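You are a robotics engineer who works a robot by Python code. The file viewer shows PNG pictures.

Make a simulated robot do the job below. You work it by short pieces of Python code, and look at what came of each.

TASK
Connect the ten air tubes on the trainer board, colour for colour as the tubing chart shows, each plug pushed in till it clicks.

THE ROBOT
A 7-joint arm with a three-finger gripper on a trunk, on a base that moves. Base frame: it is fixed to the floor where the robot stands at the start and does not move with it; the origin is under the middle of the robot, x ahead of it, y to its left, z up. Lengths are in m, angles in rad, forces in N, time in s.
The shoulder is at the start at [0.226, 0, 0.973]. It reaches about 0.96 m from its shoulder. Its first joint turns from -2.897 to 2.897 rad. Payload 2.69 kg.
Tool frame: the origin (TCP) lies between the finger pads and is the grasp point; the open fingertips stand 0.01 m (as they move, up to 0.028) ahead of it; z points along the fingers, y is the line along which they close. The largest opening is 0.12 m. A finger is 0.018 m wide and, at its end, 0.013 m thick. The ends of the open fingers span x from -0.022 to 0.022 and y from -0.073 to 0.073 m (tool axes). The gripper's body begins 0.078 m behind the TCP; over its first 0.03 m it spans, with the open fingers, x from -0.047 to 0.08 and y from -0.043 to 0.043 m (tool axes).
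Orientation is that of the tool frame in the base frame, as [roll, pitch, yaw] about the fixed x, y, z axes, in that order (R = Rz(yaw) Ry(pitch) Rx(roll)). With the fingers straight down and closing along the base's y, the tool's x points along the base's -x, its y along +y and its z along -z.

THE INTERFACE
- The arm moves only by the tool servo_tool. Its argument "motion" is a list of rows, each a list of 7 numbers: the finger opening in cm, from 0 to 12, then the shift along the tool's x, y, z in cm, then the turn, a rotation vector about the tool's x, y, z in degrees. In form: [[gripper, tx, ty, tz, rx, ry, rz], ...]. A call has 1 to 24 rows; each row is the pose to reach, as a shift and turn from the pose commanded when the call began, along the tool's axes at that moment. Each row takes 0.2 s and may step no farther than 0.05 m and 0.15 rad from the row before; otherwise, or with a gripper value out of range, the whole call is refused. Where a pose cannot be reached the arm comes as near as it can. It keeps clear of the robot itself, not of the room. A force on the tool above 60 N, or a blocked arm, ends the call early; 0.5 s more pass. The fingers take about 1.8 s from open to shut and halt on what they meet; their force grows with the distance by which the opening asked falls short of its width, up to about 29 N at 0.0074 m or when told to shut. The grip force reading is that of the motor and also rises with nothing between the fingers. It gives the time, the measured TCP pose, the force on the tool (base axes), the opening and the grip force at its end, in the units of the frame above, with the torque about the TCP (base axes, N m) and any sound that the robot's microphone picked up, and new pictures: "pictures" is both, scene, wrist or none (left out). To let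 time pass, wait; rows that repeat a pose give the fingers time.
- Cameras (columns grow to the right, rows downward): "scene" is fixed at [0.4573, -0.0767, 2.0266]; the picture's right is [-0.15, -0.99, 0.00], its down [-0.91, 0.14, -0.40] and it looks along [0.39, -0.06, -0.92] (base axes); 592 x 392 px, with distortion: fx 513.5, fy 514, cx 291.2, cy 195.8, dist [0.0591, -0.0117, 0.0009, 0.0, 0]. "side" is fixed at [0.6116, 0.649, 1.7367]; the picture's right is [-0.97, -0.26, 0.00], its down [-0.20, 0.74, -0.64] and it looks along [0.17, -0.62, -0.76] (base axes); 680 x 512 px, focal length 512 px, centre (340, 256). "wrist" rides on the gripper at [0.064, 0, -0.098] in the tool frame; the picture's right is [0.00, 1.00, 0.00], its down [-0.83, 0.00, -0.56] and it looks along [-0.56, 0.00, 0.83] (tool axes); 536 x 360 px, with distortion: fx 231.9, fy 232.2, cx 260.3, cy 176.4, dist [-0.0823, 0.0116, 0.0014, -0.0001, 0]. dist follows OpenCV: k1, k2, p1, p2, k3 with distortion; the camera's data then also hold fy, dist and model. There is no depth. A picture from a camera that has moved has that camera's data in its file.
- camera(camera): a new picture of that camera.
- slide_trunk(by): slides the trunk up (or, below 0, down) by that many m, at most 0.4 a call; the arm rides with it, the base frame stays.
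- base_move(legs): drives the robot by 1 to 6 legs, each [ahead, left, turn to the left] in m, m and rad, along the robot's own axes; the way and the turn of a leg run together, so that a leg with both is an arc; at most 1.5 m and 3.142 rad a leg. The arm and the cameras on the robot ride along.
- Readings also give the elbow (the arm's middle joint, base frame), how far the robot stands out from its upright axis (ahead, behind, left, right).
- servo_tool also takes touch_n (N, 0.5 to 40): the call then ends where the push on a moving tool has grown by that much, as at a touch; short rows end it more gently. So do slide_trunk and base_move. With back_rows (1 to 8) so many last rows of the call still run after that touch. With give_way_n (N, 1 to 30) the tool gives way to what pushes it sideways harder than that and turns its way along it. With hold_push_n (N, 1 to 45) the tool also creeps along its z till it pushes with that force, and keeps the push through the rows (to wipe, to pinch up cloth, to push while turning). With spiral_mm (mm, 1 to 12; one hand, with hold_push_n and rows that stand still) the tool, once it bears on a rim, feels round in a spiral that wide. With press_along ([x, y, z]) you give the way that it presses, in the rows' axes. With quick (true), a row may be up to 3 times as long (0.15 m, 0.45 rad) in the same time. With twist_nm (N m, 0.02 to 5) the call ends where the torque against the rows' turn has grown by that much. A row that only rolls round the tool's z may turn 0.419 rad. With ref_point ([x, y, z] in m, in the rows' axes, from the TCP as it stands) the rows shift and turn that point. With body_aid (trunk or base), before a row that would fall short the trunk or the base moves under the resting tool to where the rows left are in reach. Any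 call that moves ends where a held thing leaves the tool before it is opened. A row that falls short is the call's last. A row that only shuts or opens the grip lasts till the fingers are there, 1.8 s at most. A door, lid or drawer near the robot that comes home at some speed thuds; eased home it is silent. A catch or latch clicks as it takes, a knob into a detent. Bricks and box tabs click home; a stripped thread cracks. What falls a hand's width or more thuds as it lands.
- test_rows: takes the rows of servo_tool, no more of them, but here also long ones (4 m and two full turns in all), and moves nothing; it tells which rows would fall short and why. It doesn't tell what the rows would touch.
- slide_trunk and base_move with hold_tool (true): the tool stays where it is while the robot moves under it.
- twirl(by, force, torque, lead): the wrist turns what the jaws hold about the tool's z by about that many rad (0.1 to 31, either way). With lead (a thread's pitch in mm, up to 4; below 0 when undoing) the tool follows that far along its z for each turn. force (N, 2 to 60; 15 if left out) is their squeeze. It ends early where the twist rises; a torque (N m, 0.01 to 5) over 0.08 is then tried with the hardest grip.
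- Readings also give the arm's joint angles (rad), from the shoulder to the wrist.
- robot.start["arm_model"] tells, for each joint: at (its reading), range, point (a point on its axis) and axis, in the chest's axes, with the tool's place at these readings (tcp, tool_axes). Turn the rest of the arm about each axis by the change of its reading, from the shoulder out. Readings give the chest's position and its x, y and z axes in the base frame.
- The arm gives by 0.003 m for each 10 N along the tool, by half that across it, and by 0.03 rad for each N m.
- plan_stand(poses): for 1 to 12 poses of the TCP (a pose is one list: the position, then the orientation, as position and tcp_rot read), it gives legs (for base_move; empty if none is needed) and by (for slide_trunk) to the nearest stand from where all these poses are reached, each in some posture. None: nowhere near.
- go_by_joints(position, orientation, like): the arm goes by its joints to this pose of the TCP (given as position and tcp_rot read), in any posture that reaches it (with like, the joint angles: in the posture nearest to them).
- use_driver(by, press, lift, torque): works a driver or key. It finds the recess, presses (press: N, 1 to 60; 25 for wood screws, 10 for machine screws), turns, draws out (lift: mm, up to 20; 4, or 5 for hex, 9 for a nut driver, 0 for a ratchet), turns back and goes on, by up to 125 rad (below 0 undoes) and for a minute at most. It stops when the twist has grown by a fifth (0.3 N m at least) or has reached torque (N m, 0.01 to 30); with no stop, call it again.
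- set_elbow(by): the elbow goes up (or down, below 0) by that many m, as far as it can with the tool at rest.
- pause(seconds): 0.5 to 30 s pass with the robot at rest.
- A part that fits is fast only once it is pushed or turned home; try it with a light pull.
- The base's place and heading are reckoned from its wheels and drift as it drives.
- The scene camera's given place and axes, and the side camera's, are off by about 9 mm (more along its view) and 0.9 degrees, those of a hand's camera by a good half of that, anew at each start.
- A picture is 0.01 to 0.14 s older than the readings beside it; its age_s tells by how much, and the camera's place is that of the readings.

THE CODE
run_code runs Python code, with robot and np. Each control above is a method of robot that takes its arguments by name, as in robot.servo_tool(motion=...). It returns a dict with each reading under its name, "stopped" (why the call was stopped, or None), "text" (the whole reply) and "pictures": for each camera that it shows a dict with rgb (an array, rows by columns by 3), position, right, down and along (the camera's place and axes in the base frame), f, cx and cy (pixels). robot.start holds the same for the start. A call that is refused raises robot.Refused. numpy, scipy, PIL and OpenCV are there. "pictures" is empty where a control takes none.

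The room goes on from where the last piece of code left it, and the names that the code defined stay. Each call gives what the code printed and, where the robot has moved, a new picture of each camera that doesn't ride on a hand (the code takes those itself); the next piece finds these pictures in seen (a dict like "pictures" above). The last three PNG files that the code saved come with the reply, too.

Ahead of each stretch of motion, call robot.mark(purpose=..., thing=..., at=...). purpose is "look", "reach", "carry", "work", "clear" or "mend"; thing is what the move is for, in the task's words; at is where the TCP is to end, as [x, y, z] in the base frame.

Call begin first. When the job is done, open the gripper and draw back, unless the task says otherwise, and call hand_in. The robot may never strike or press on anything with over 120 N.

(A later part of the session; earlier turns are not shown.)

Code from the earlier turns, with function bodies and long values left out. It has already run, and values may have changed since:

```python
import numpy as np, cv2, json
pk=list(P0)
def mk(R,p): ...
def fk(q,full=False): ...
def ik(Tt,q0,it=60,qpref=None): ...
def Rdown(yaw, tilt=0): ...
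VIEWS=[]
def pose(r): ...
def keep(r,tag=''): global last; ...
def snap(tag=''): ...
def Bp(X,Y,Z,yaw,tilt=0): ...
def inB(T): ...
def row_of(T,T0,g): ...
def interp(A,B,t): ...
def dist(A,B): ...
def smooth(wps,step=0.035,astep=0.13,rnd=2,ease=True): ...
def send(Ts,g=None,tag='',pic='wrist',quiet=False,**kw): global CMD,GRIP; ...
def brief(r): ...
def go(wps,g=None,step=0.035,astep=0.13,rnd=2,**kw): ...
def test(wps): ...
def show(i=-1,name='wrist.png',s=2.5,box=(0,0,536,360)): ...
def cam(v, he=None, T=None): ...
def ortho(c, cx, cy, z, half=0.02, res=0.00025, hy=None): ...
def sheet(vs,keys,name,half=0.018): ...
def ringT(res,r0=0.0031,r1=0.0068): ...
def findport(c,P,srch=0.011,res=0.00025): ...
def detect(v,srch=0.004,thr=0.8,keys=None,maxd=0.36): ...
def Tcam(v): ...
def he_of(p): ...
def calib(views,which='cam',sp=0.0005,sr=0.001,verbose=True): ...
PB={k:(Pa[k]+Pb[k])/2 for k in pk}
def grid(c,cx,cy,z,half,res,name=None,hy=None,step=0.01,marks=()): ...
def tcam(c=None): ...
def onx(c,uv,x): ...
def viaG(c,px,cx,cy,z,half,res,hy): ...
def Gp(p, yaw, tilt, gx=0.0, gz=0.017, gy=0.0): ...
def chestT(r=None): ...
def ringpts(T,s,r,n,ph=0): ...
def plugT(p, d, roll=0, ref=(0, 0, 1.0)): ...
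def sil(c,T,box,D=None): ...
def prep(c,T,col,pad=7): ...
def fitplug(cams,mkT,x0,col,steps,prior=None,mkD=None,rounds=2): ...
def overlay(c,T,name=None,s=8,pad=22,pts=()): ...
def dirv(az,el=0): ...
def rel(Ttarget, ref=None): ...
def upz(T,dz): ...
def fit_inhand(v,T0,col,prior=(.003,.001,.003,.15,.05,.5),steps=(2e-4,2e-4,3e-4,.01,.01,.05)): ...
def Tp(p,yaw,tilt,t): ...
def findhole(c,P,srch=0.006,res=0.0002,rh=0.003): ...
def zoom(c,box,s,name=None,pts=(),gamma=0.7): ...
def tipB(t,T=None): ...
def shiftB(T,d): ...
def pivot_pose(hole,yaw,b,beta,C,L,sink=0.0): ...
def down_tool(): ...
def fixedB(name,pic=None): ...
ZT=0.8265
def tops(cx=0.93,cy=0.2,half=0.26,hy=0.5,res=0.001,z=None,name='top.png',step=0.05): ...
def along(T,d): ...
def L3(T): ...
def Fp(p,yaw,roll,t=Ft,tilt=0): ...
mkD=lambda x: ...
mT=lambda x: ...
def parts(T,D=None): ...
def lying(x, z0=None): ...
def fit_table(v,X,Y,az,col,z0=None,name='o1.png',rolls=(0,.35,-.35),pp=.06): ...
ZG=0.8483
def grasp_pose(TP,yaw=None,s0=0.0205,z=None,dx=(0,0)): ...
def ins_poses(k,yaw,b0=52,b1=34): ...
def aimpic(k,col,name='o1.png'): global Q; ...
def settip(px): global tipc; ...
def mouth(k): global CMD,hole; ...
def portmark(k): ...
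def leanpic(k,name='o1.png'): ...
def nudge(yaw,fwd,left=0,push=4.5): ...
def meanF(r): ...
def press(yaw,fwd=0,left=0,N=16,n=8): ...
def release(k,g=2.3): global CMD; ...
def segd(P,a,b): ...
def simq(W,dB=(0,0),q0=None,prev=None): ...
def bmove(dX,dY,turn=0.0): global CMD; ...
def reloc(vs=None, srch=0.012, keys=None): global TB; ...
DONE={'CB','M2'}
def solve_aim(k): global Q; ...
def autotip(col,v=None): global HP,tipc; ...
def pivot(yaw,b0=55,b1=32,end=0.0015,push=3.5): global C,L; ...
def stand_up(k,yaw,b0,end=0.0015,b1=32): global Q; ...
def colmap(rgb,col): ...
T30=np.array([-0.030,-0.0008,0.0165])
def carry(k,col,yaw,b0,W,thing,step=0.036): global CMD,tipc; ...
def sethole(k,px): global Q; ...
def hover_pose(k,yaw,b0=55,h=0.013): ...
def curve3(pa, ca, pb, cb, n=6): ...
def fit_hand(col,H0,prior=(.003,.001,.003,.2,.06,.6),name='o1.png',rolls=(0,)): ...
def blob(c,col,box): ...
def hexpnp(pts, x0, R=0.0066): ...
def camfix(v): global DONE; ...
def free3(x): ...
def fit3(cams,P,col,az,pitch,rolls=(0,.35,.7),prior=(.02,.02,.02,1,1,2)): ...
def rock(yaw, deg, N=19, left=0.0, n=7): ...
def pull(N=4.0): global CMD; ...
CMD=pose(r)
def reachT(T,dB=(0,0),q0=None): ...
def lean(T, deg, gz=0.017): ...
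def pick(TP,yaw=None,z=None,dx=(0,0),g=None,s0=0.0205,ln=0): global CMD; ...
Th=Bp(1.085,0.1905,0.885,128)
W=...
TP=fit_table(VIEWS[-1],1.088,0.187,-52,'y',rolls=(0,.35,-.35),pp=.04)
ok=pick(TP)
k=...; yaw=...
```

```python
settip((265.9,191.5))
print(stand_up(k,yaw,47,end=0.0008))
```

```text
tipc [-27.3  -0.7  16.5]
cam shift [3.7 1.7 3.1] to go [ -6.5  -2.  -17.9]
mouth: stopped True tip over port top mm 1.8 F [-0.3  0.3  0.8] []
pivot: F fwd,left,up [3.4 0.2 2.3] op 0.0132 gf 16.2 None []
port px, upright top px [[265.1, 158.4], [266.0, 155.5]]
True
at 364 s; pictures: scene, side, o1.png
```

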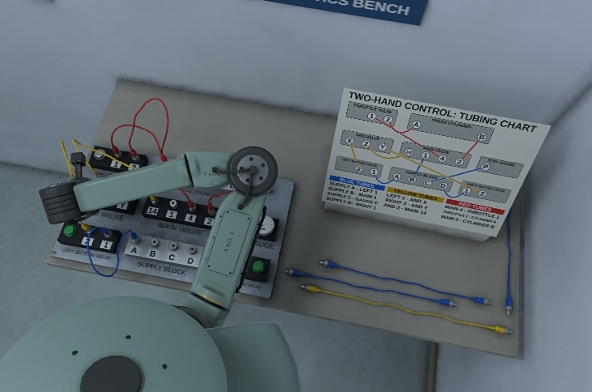

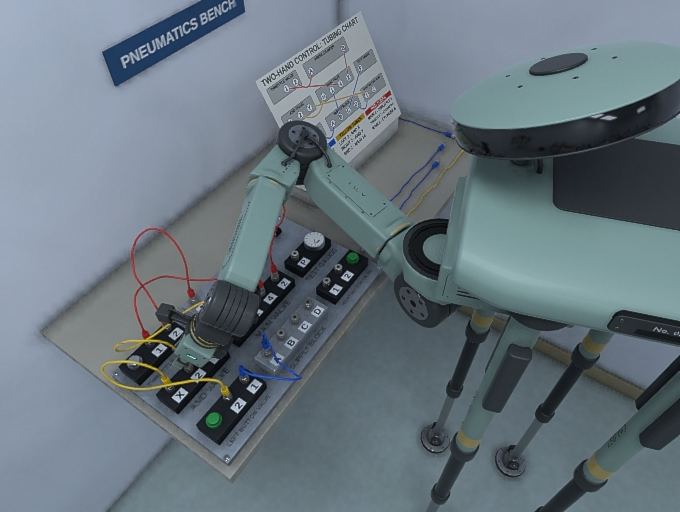

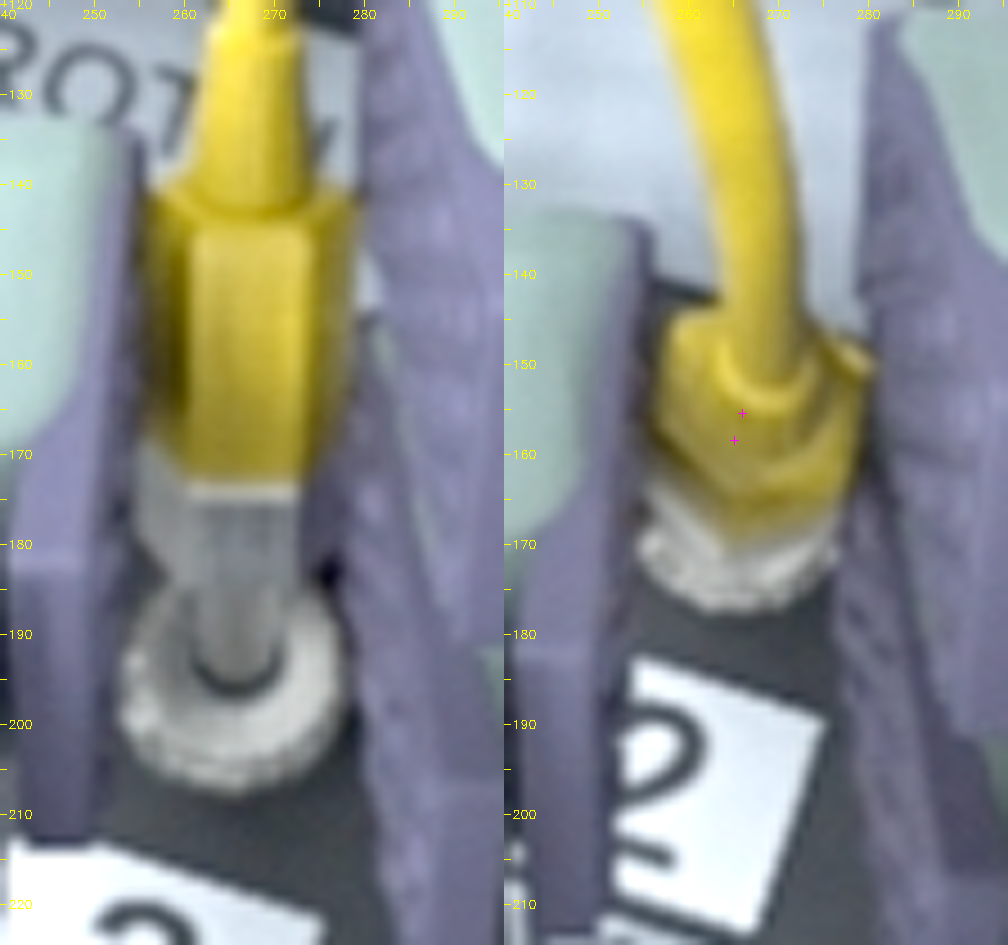

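```python
r=nudge(yaw,-0.0028,0.0004); leanpic(k); show(name='w1.png',s=2)
```

```text
t 365.2 B [0.8531 0.5891 0.9165] F [ 0.7 -0.3  3.4] M [ 0.   -0.03  0.03] op 0.0124 gf 13.7 q [ 0.61  1.86 -1.4   2.29 -1.8   1.59  1.73] err [-0.  0. -0.] [-0. -0. -0.]
   >> None | ['mean force: [1.1, -0.38, 2.68]']
port px, upright top px [[264.7, 153.5], [265.5, 149.9]]
at 365 s; pictures: scene, side, o1.png, w1.png
```

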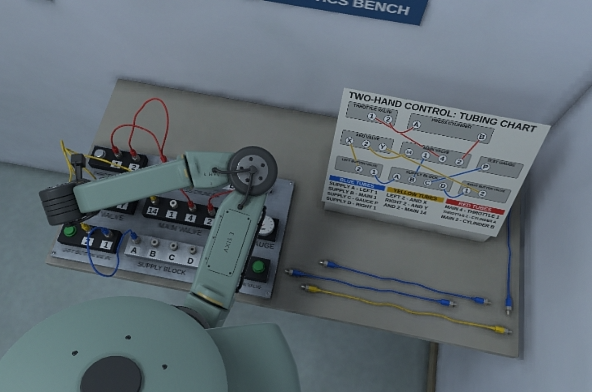

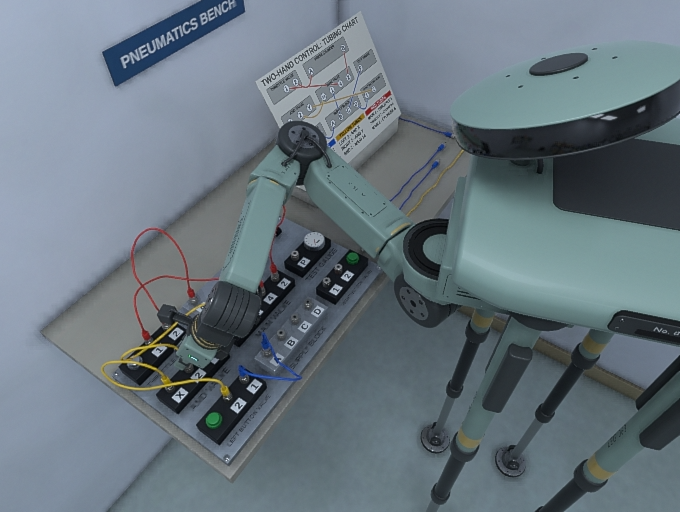

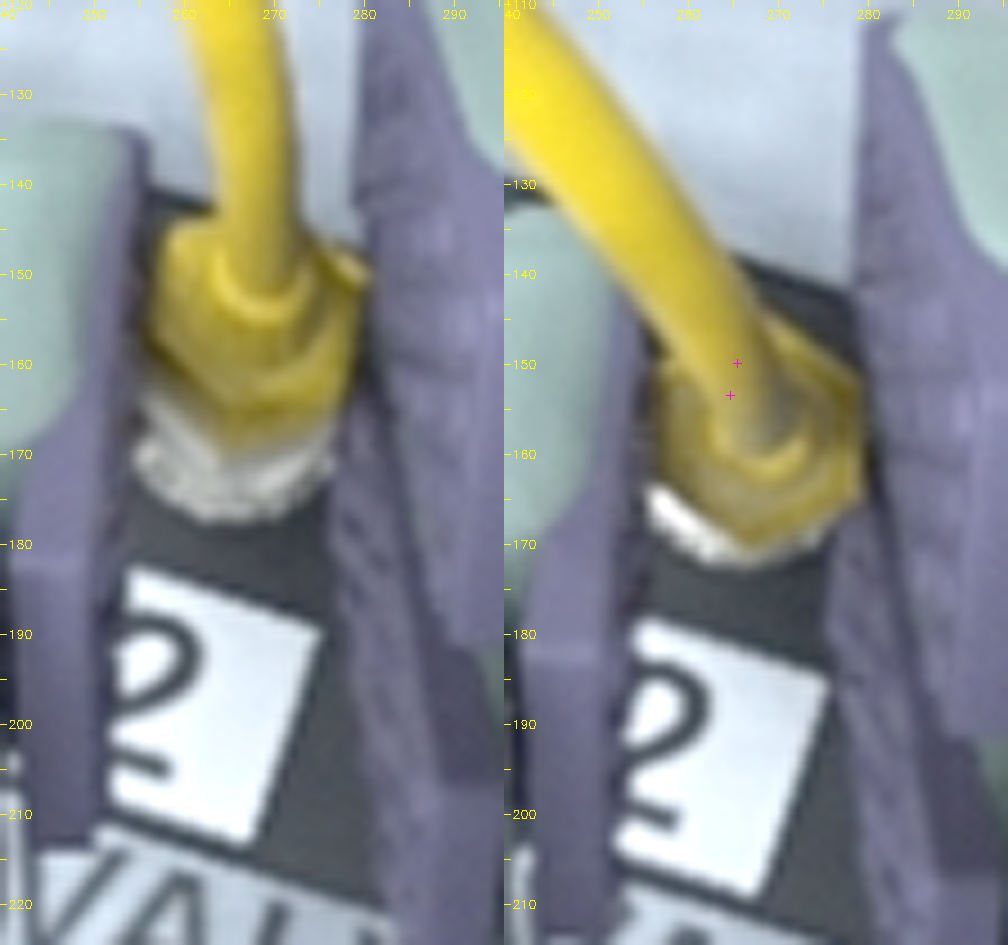

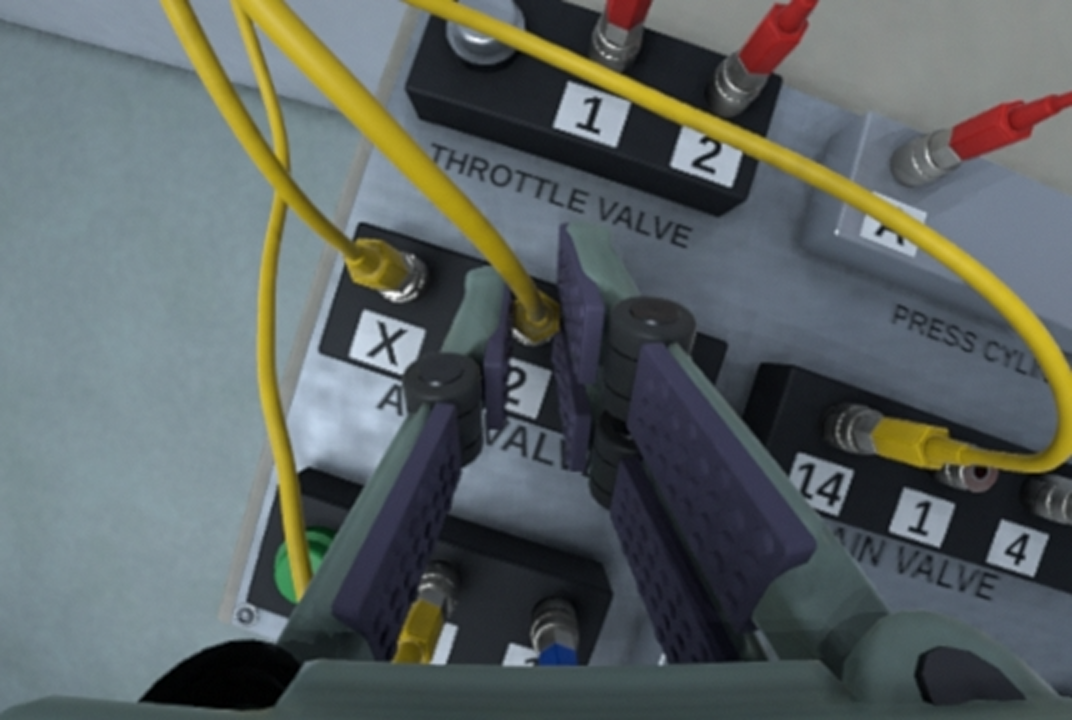

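```python
ok=press(yaw,0,0.0003,N=17)
if ok: print(pull())
show(name='w1.png',s=2)
```

```text
t 368.4 B [0.8516 0.5894 0.9106] F [ 2.5 -0.5 16.4] M [ 0.03 -0.16 -0.03] op 0.0124 gf 28.3 q [ 0.61  1.85 -1.42  2.3  -1.82  1.59  1.74] err [-0.  0.  0.] [-0. -0. -0.]
   >> None | ['mean force: [1.44, -1.04, 16.91]', 'heard: snap']
sank mm 5.9 C over port 11.4
pull F [ 2.   1.8 -7.4] rise mm 0.1 []
True
at 369 s; pictures: scene, side, w1.png
```

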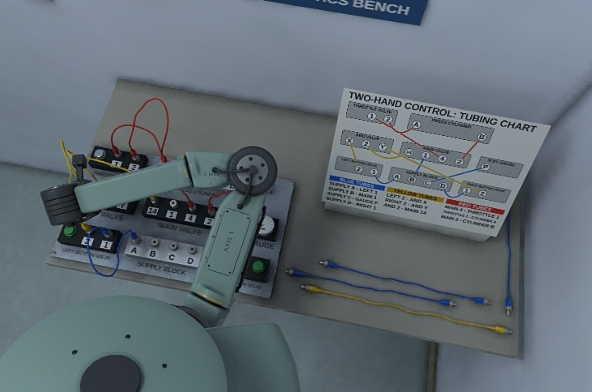

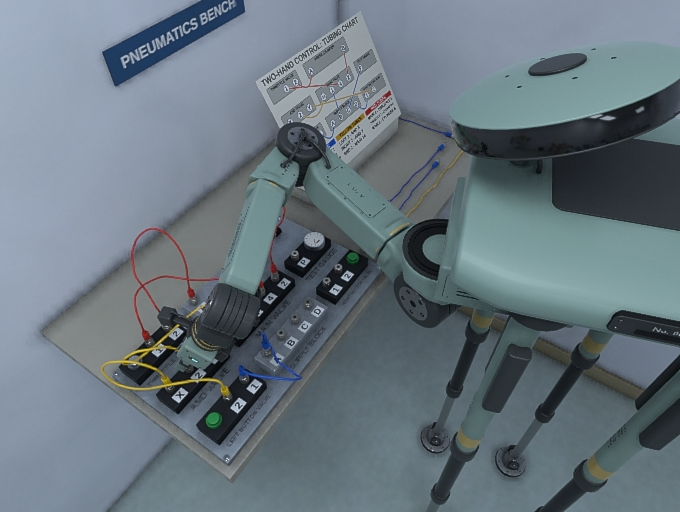

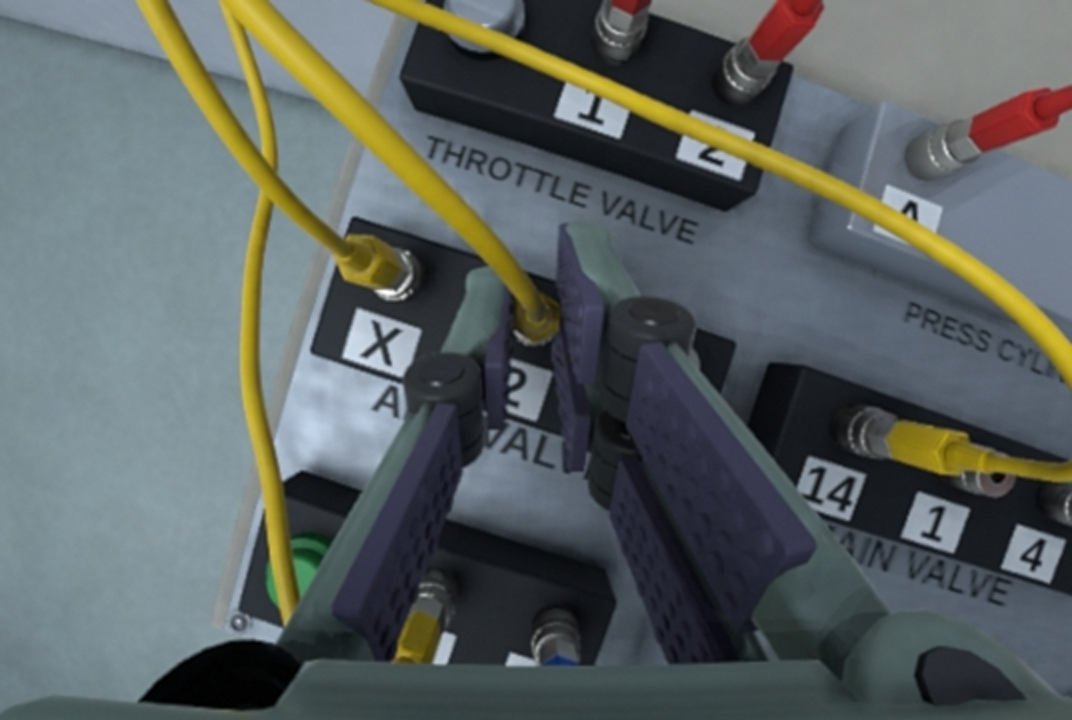

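```python
DONE.add(k)
tipc=T30.copy(); C=np.array([-0.005,-0.0010,0.0165]); L=0.025
sh=inB(chestT()@mk(np.eye(3),[.1,0,0]))[:3,3]; print(sh)
dB=(0.335-sh[0],0.085-sh[1]); print(dB)
def chk(T,q0=[1.2,1.85,-1.45,2.1,-1.6,1.65,1.8]): simq([T],dB=dB,q0=q0,prev=T)
for kk,yy in [('M1',-35),('SB',0),('GP',-15),('SC',-10),('R1',-15),('SD',0),('R2',-15),('AY',-30)]:
    print(kk,end=' '); chk(ins_poses(kk,yy,48,32)[1])
for nm,T in [('b2a',Bp(0.80,0.028,ZG,-90)),('b3a',Bp(0.768,0.106,ZG,-90)),('y3a',Bp(0.74,0.061,ZG,-90)),('b4a',lean(Bp(0.80,-0.385,ZG,0),-6)),('f1',Bp(0.81,0.145,ZG,90)),('f2',Bp(0.85,-0.02,ZG,90)),('f4',Bp(0.75,-0.12,ZG,90))]:
    print(nm,end=' '); chk(T,[1.9,1.8,-1.44,2.08,-1.3,1.57,2.1 if nm[0]!='f' else -0.8])
tops(0.9,-0.2,0.25,0.28,res=0.0006,z=ZT+0.006,step=0.05)
```

```text
[0.5262 0.2708 1.0189]
(np.float64(-0.19119031713205853), np.float64(-0.18580142480590078))
M1 [ 0.19  1.94 -1.86  1.45 -1.88  1.8   2.11] 0.0 elbow [0.67 0.17 1.14] wrist [0.72 0.52 1.07] chart gap 0.307
SB [ 0.42  1.89 -1.62  2.03 -2.08  1.69  1.94] 0.0 elbow [0.68 0.09 1.13] wrist [0.59 0.44 1.07] chart gap 0.281
GP [ 0.85  1.86 -1.59  2.07 -2.14  1.63  1.84] 0.0 elbow [ 0.65 -0.05  1.12] wrist [0.7  0.3  1.07] chart gap 0.204
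SC [ 0.47  1.94 -1.64  2.07 -2.    1.76  2.08] 0.0 elbow [0.67 0.08 1.15] wrist [0.59 0.42 1.07] chart gap 0.293
R1 [ 0.77  1.94 -1.57  2.29 -2.    1.77  2.11] 0.0 elbow [ 0.65 -0.02  1.15] wrist [0.6  0.33 1.07] chart gap 0.283
SD [ 0.69  1.88 -1.55  2.26 -2.11  1.68  1.91] 0.0 elbow [ 0.67 -0.    1.13] wrist [0.59 0.35 1.07] chart gap 0.288
R2 [ 0.93  1.93 -1.53  2.38 -2.03  1.74  2.06] 0.0 elbow [ 0.64 -0.07  1.15] wrist [0.6  0.28 1.07] chart gap 0.256
AY [-0.15  1.84 -1.92  0.99 -1.93  1.75  1.91] 0.0 elbow [0.63 0.28 1.1 ] wrist [0.72 0.63 1.07] chart gap 0.36
b2a [ 1.43  1.78 -1.55  1.91 -1.36  1.52  2.39] 0.0 elbow [ 0.53 -0.21  1.1 ] wrist [0.8  0.03 1.08] chart gap 0.098
b3a [ 1.33  1.81 -1.54  2.04 -1.34  1.48  2.61] 0.0 elbow [ 0.56 -0.19  1.11] wrist [0.77 0.11 1.08] chart gap 0.13
y3a [ 1.48  1.81 -1.52  2.13 -1.34  1.49  2.55] 0.0 elbow [ 0.51 -0.22  1.1 ] wrist [0.74 0.06 1.08] chart gap 0.155
b4a [ 1.67  1.73 -1.63  1.13 -1.5   1.56 -0.2 ] 0.0 elbow [ 0.45 -0.25  1.07] wrist [ 0.8  -0.36  1.08] chart gap 0.103
f1 [ 1.16  1.76 -1.54  1.87 -1.38  1.54 -0.52] 0.0 elbow [ 0.6  -0.15  1.09] wrist [0.81 0.15 1.08] chart gap 0.104
f2 [ 1.4   1.76 -1.57  1.69 -1.39  1.55 -0.94] 0.0 elbow [ 0.54 -0.21  1.09] wrist [ 0.85 -0.02  1.08] chart gap 0.054
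f4 [ 1.78  1.76 -1.53  1.93 -1.38  1.54 -1.08] 0.0 elbow [ 0.42 -0.26  1.09] wrist [ 0.75 -0.12  1.08] chart gap 0.145
at 369 s; pictures: top.png
```

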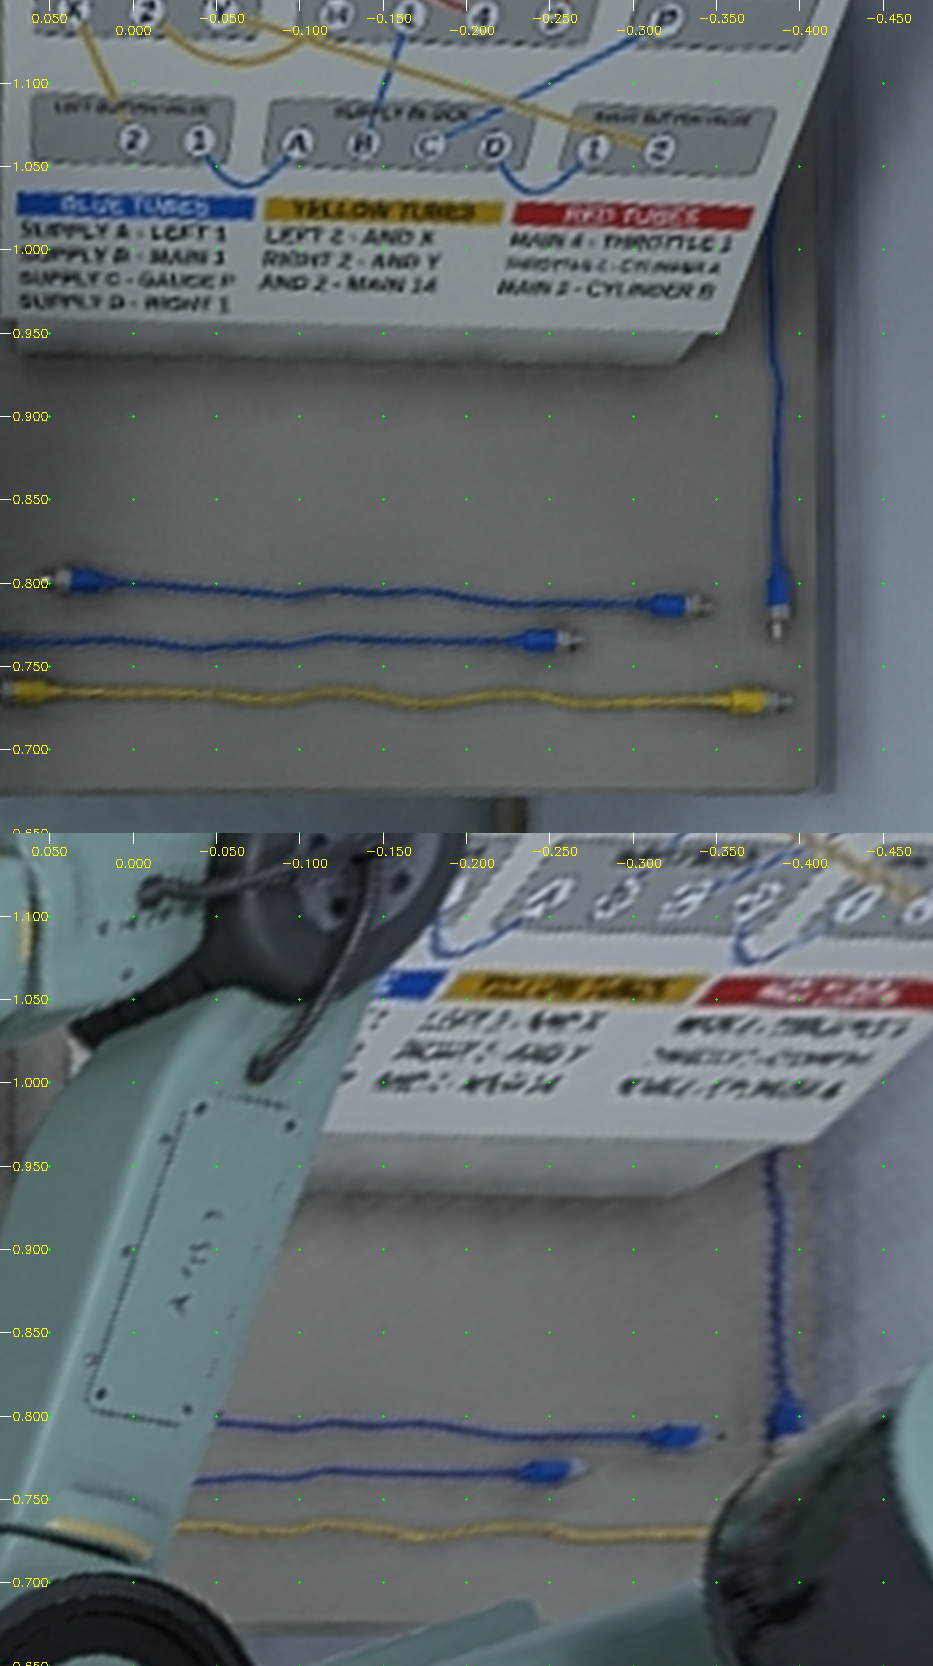

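```python
release(k)
W=[along(CMD,[-0.012,0,-.05]),Bp(0.80,0.56,1.0,5,30),Bp(0.80,0.49,1.03,-20,28)]
simq(W); test(W)
go(W,g=2.1,step=0.042,astep=0.145,tag='up',pic=None)
robot.mark(purpose='reach',thing='blue tube, left plug',at=L3(Bp(0.80,0.0235,ZG,-90)))
bmove(*dB); show(name='w1.png',s=2)
print({kk:np.round((b[2]-PB[kk])*1000,1).tolist() for kk,b in detect(VIEWS[-1],0.012,0.86,keys=[q for q in pk if q not in DONE]).items()})
```

```text
[ 0.6   1.89 -1.28  2.34 -1.68  1.67  1.78] 0.0 elbow [0.86 0.22 1.14] wrist [0.7  0.54 1.15] chart gap 0.162
[ 0.58  2.01 -1.17  2.26 -1.46  1.79  1.98] 0.0 elbow [0.84 0.23 1.18] wrist [0.68 0.55 1.2 ] chart gap 0.183
[ 0.72  2.11 -1.09  2.24 -1.24  1.9   2.28] 0.0 elbow [0.82 0.19 1.22] wrist [0.7  0.53 1.24] chart gap 0.215
every row is in reach
t 371.8 B [0.8011 0.4894 1.0298] F [-0.4 -0.1  1.1] M [ 0.02 -0.05  0.03] op 0.0206 gf 0.0 q [ 0.7   2.07 -1.09  2.24 -1.26  1.94  2.3 ] err [1.  0.1 0.8] [0.04 0.36 0.31]
t 373.8 B [0.6108 0.3082 1.0289] F [-0.  -1.1  0.3] M [-0.03 -0.03 -0.02] op 0.0206 gf 0.0 q [ 0.69  2.07 -1.09  2.24 -1.26  1.94  2.3 ] err [ 0.  0. -0.] [ 0.  0. -0.]
[0.121, -0.025, -0.001] shoulder [0.3368 0.0886 1.0228]
{'SB': [-0.5, -2.4, 0.0], 'SC': [-0.5, -2.2, 0.0], 'SD': [-0.3, -2.2, 0.0], 'R1': [-0.3, -2.3, 0.0], 'R2': [-0.2, -2.3, 0.0]}
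at 374 s; pictures: scene, side, w1.png
```

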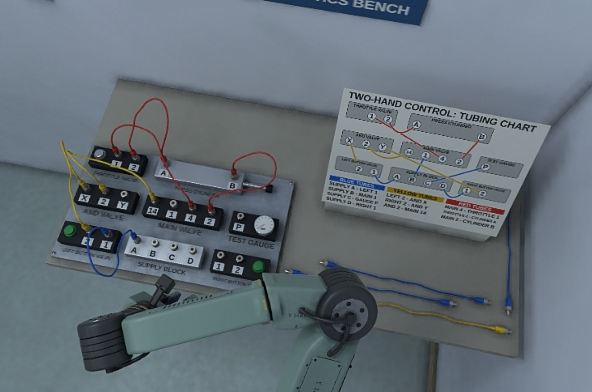

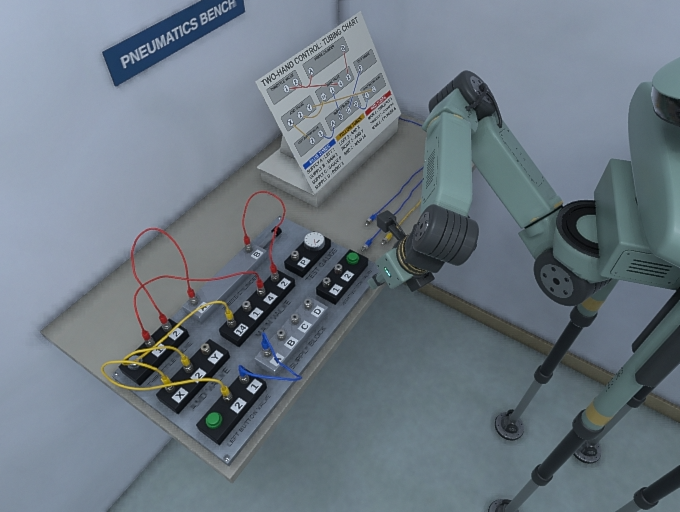

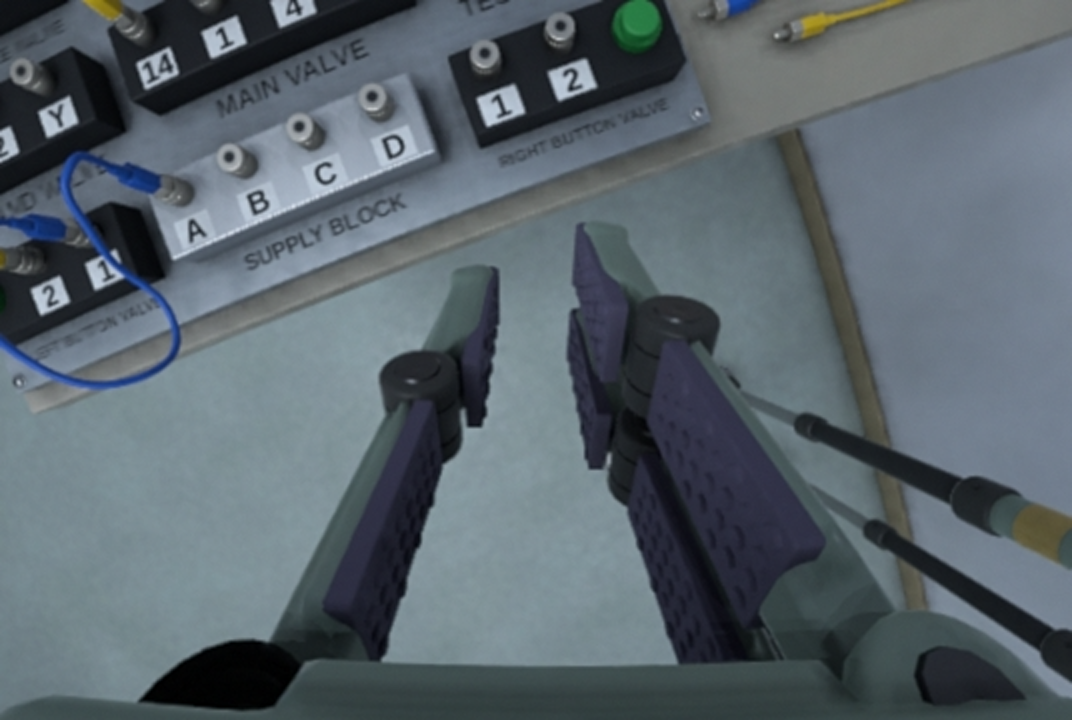

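```python
reloc()
Th=Bp(0.801,0.0225,0.885,-92)
W=[Bp(0.71,0.16,1.0,-58,10),Bp(0.795,0.035,0.945,-88,0),Th]
simq(W); test(W)
go(W,g=2.1,step=0.042,astep=0.145,tag='hover'); show(name='w1.png',s=2)
TP=fit_table(VIEWS[-1],0.802,0.025,87,'b',rolls=(0,),pp=.02)
```

```text
reloc n 5 shift mm [-0.4 -2.3] yaw deg 0.08 scale 0.0002 rms 0.06
[ 1.24  2.   -1.19  2.09 -1.15  1.77  2.29] 0.0 elbow [ 0.56 -0.14  1.18] wrist [0.69 0.19 1.23] chart gap 0.273
[ 1.44  1.89 -1.39  1.86 -1.21  1.64  2.33] 0.0 elbow [ 0.52 -0.2   1.14] wrist [0.79 0.03 1.18] chart gap 0.152
[ 1.46  1.83 -1.5   1.89 -1.31  1.56  2.38] 0.0 elbow [ 0.52 -0.21  1.12] wrist [0.8  0.02 1.12] chart gap 0.115
every row is in reach
t 376.7 B [0.7995 0.0208 0.8866] F [ 0.1 -0.1  0. ] M [ 0.01  0.01 -0.01] op 0.0206 gf 0.0 q [ 1.45  1.71 -1.41  1.89 -1.38  1.67  2.4 ] err [ 1.8  1.4 -1.6] [ 0.15 -0.17  0.  ]
plug body [0.806  0.0237] az 87.9 pitch -0.2 roll 4.6 e 0.008 collar [0.8065 0.0397 0.8328]
at 377 s; pictures: scene, side, w1.png, o1.png
```

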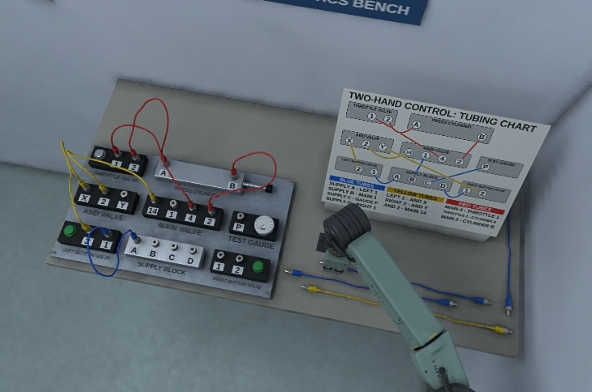

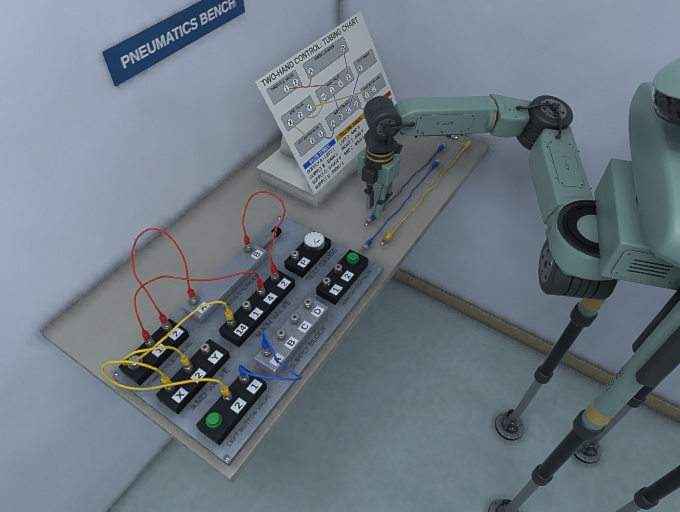

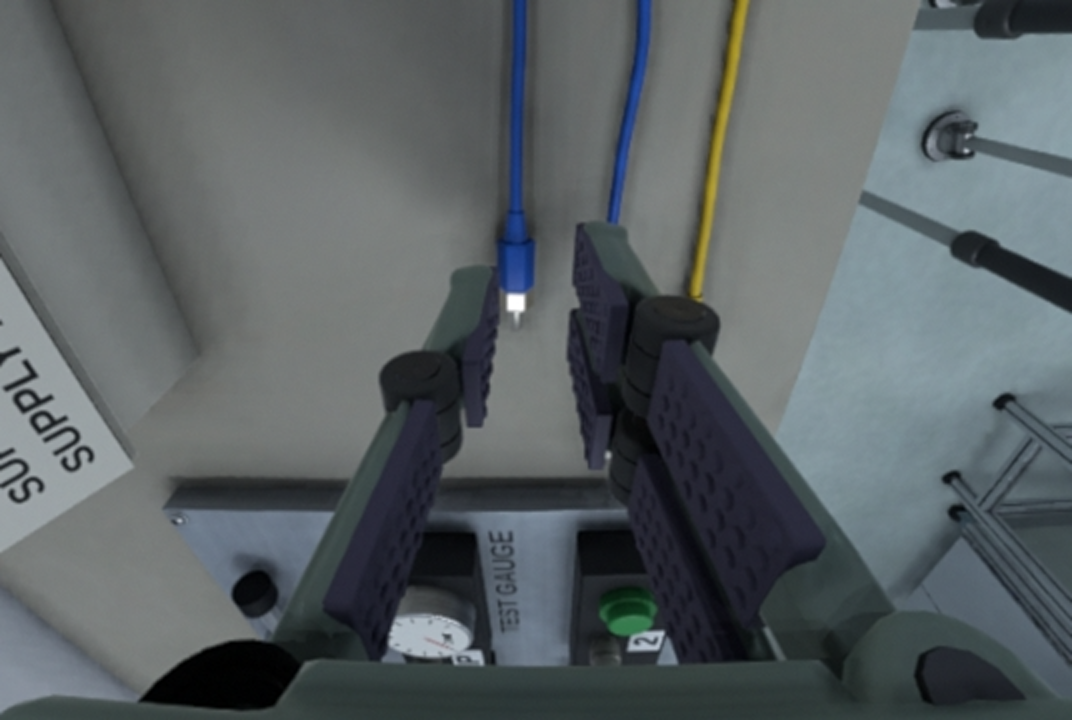

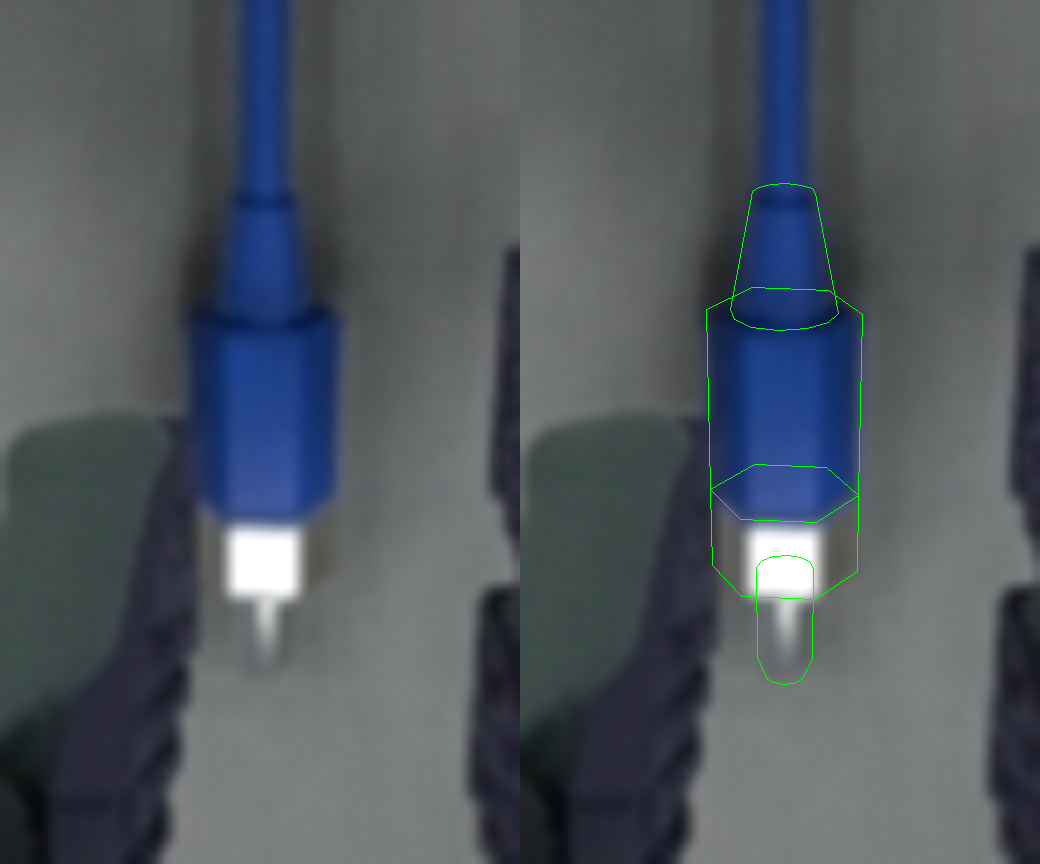

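```python
ok=pick(TP,s0=0.021); print(ok)
if ok:
    k='M1'; yaw=-33
    Wc=[Bp(0.803,0.05,0.91,-91,3),Bp(0.79,0.20,0.955,-80,20),Bp(0.785,0.36,0.96,-58,36),Bp(0.815,0.43,0.962,-42,44)]
    carry(k,'b',yaw,48,Wc,'blue tube plug to main valve port 1')
```

```text
down: stopped True dz mm 0.4 F [-0.4 -0.1  0.7]
t 380.3 B [0.8058 0.0191 0.8487] F [-0.4 -0.7 -0.8] M [0.01 0.01 0.01] op 0.0141 gf 14.8 q [ 1.44  1.67 -1.48  1.89 -1.45  1.62  2.4 ] err [-0.  0.  0.] [ 0. -0.  0.]
   >> None | ['mean force: [0.19, 0.23, 0.1]']
True
t 384.1 B [0.8714 0.4195 0.9294] F [-0.4  0.3  1.1] M [-0.04 -0.    0.  ] op 0.0141 gf 15.0 q [ 0.21  1.99 -1.88  1.48 -1.85  1.75  2.08] err [ 1.3 -1.4  0.7] [0.17 0.13 0.03]
tipc [-30.3  -0.7  16. ] px [265.8 195.8] slant 1.0 e 0.017
others {'AY': [0.3, 1.8], 'GP': [0.8, 4.6], 'SD': [1.6, 4.0], 'R1': [1.8, 4.9]} 
hole [0.4 2.9] score 1.13
at 384 s; pictures: scene, side, w1.png, o1.png
```

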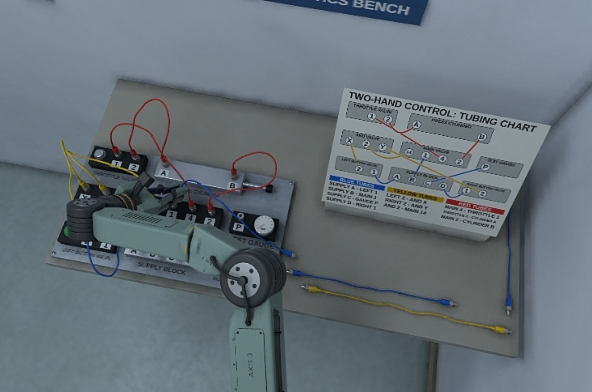

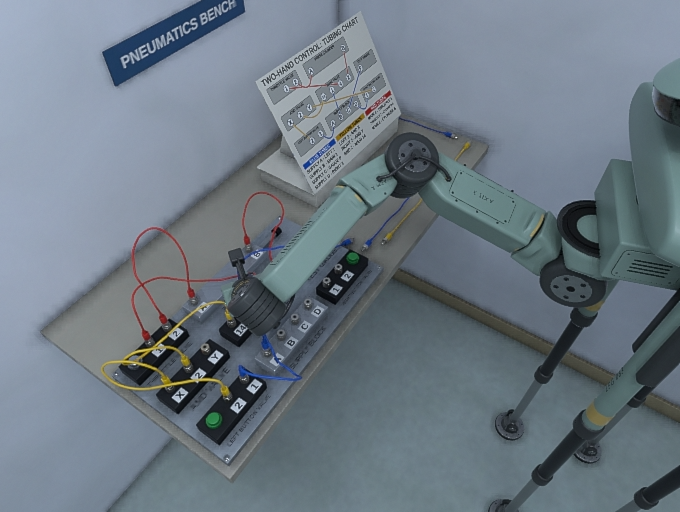

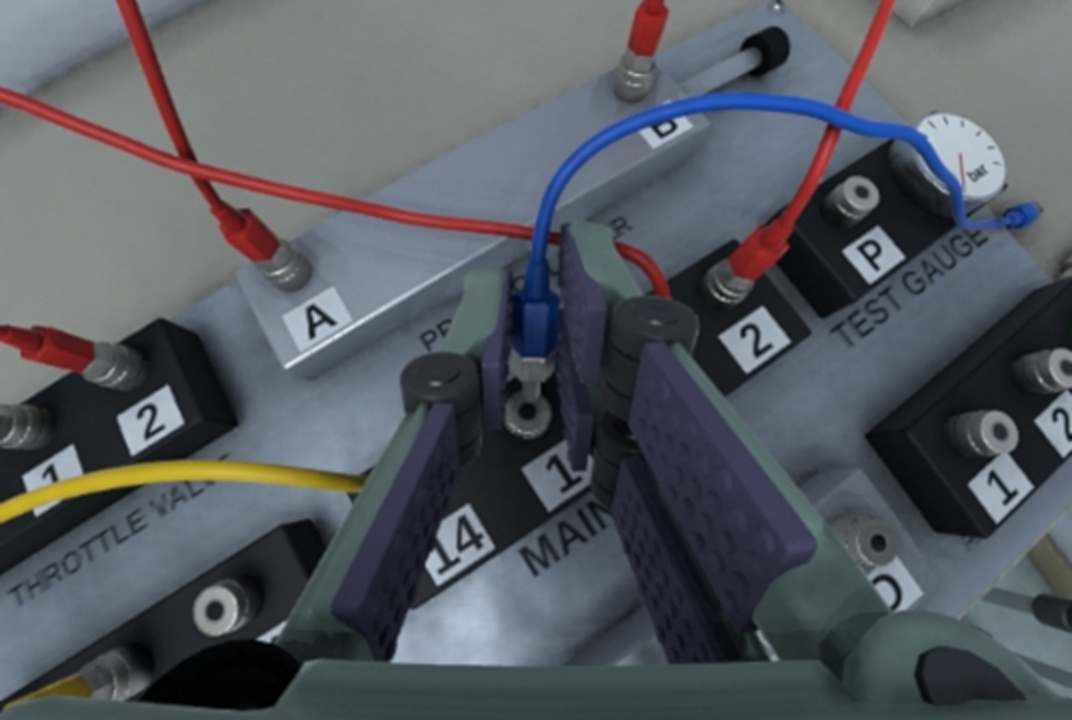

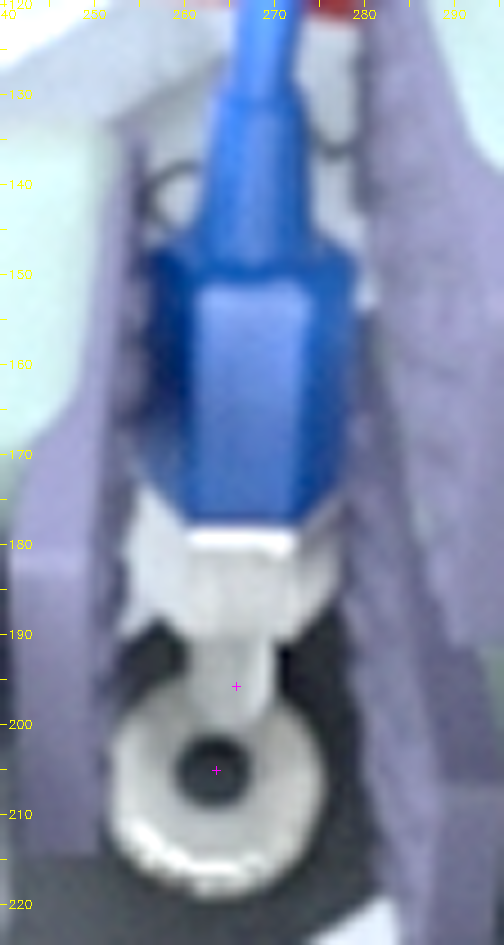

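```python
settip((265.3,195.9)); sethole(k,(263.2,205.2))
print(stand_up(k,yaw,48,end=0.0006))
```

```text
tipc [-30.8  -1.   16.5]
hole [0.5 3.1 0. ]
cam shift [-0.7 -3.   1.8] to go [ -2.7   3.1 -14.7]
mouth: stopped True tip over port top mm 0.5 F [-1.5 -0.2  2. ] []
pivot: F fwd,left,up [ 4.5 -0.1  2.7] op 0.0135 gf 14.7 None []
ports ['AY', 'GP', 'SD', 'R1'] cam shift [ 0.1 -1.8  1.1]
port px, upright top px [[265.6, 166.1], [267.0, 164.3]]
True
at 389 s; pictures: scene, side, o1.png
```

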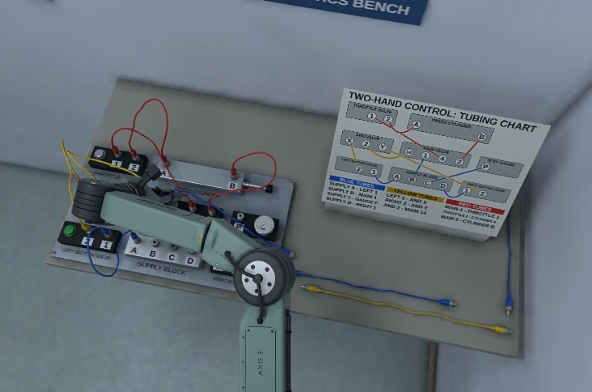

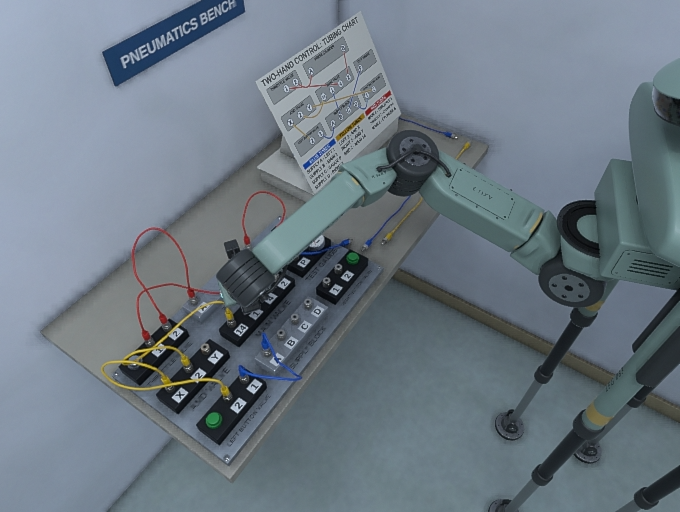

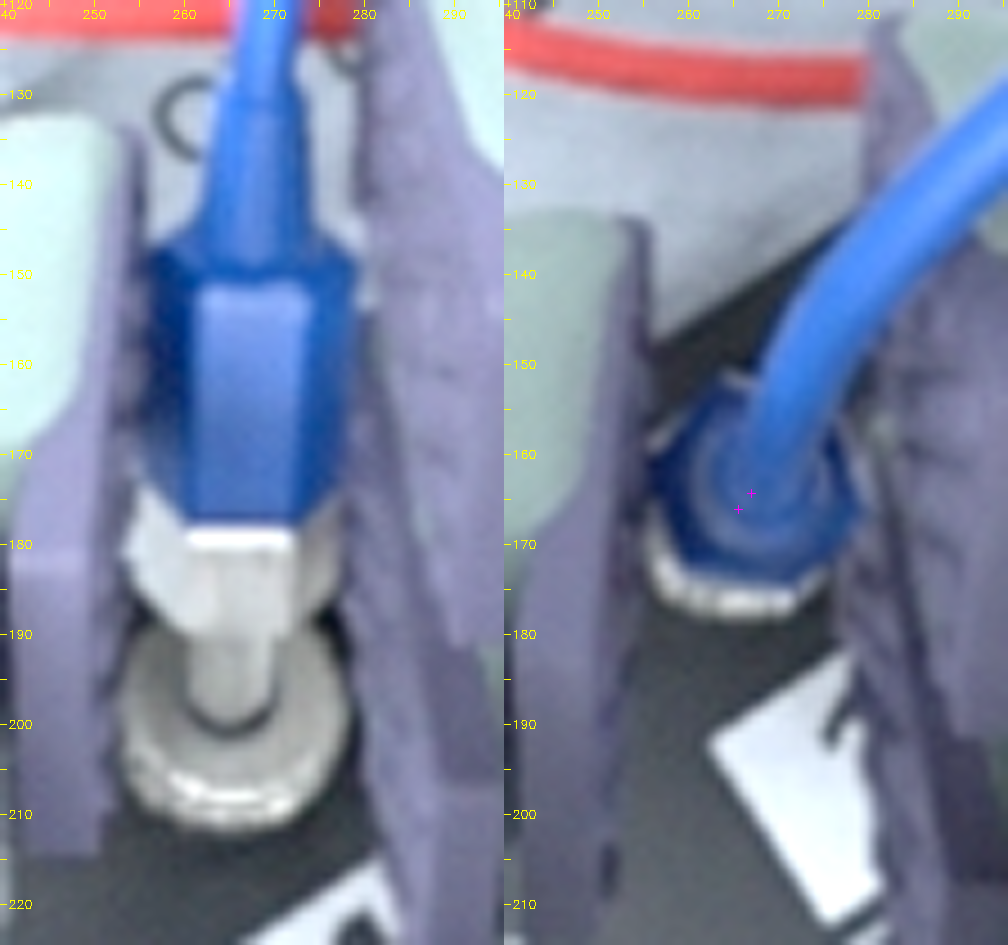

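```python
ok=press(yaw,0.0003,0.0,N=17)
if ok: print(pull())
show(name='w1.png',s=2)
tops(0.82,0.17,0.09,0.13,res=0.00026,z=ZT+0.012,step=0.02)
```

```text
t 392.3 B [0.8594 0.4286 0.9143] F [ 3.8 -4.6 16. ] M [-0.23 -0.19  0.01] op 0.0135 gf 28.8 q [ 0.27  1.93 -1.76  1.42 -1.7   1.7   2.01] err [ 0. -0.  0.] [-0. -0.  0.]
   >> None | ['mean force: [3.0, -4.08, 16.86]', 'heard: snap']
sank mm 9.2 C over port 15.2
pull F [ 4.8 -1.7 -3. ] rise mm 0.0 []
True
at 393 s; pictures: scene, side, w1.png, top.png
```

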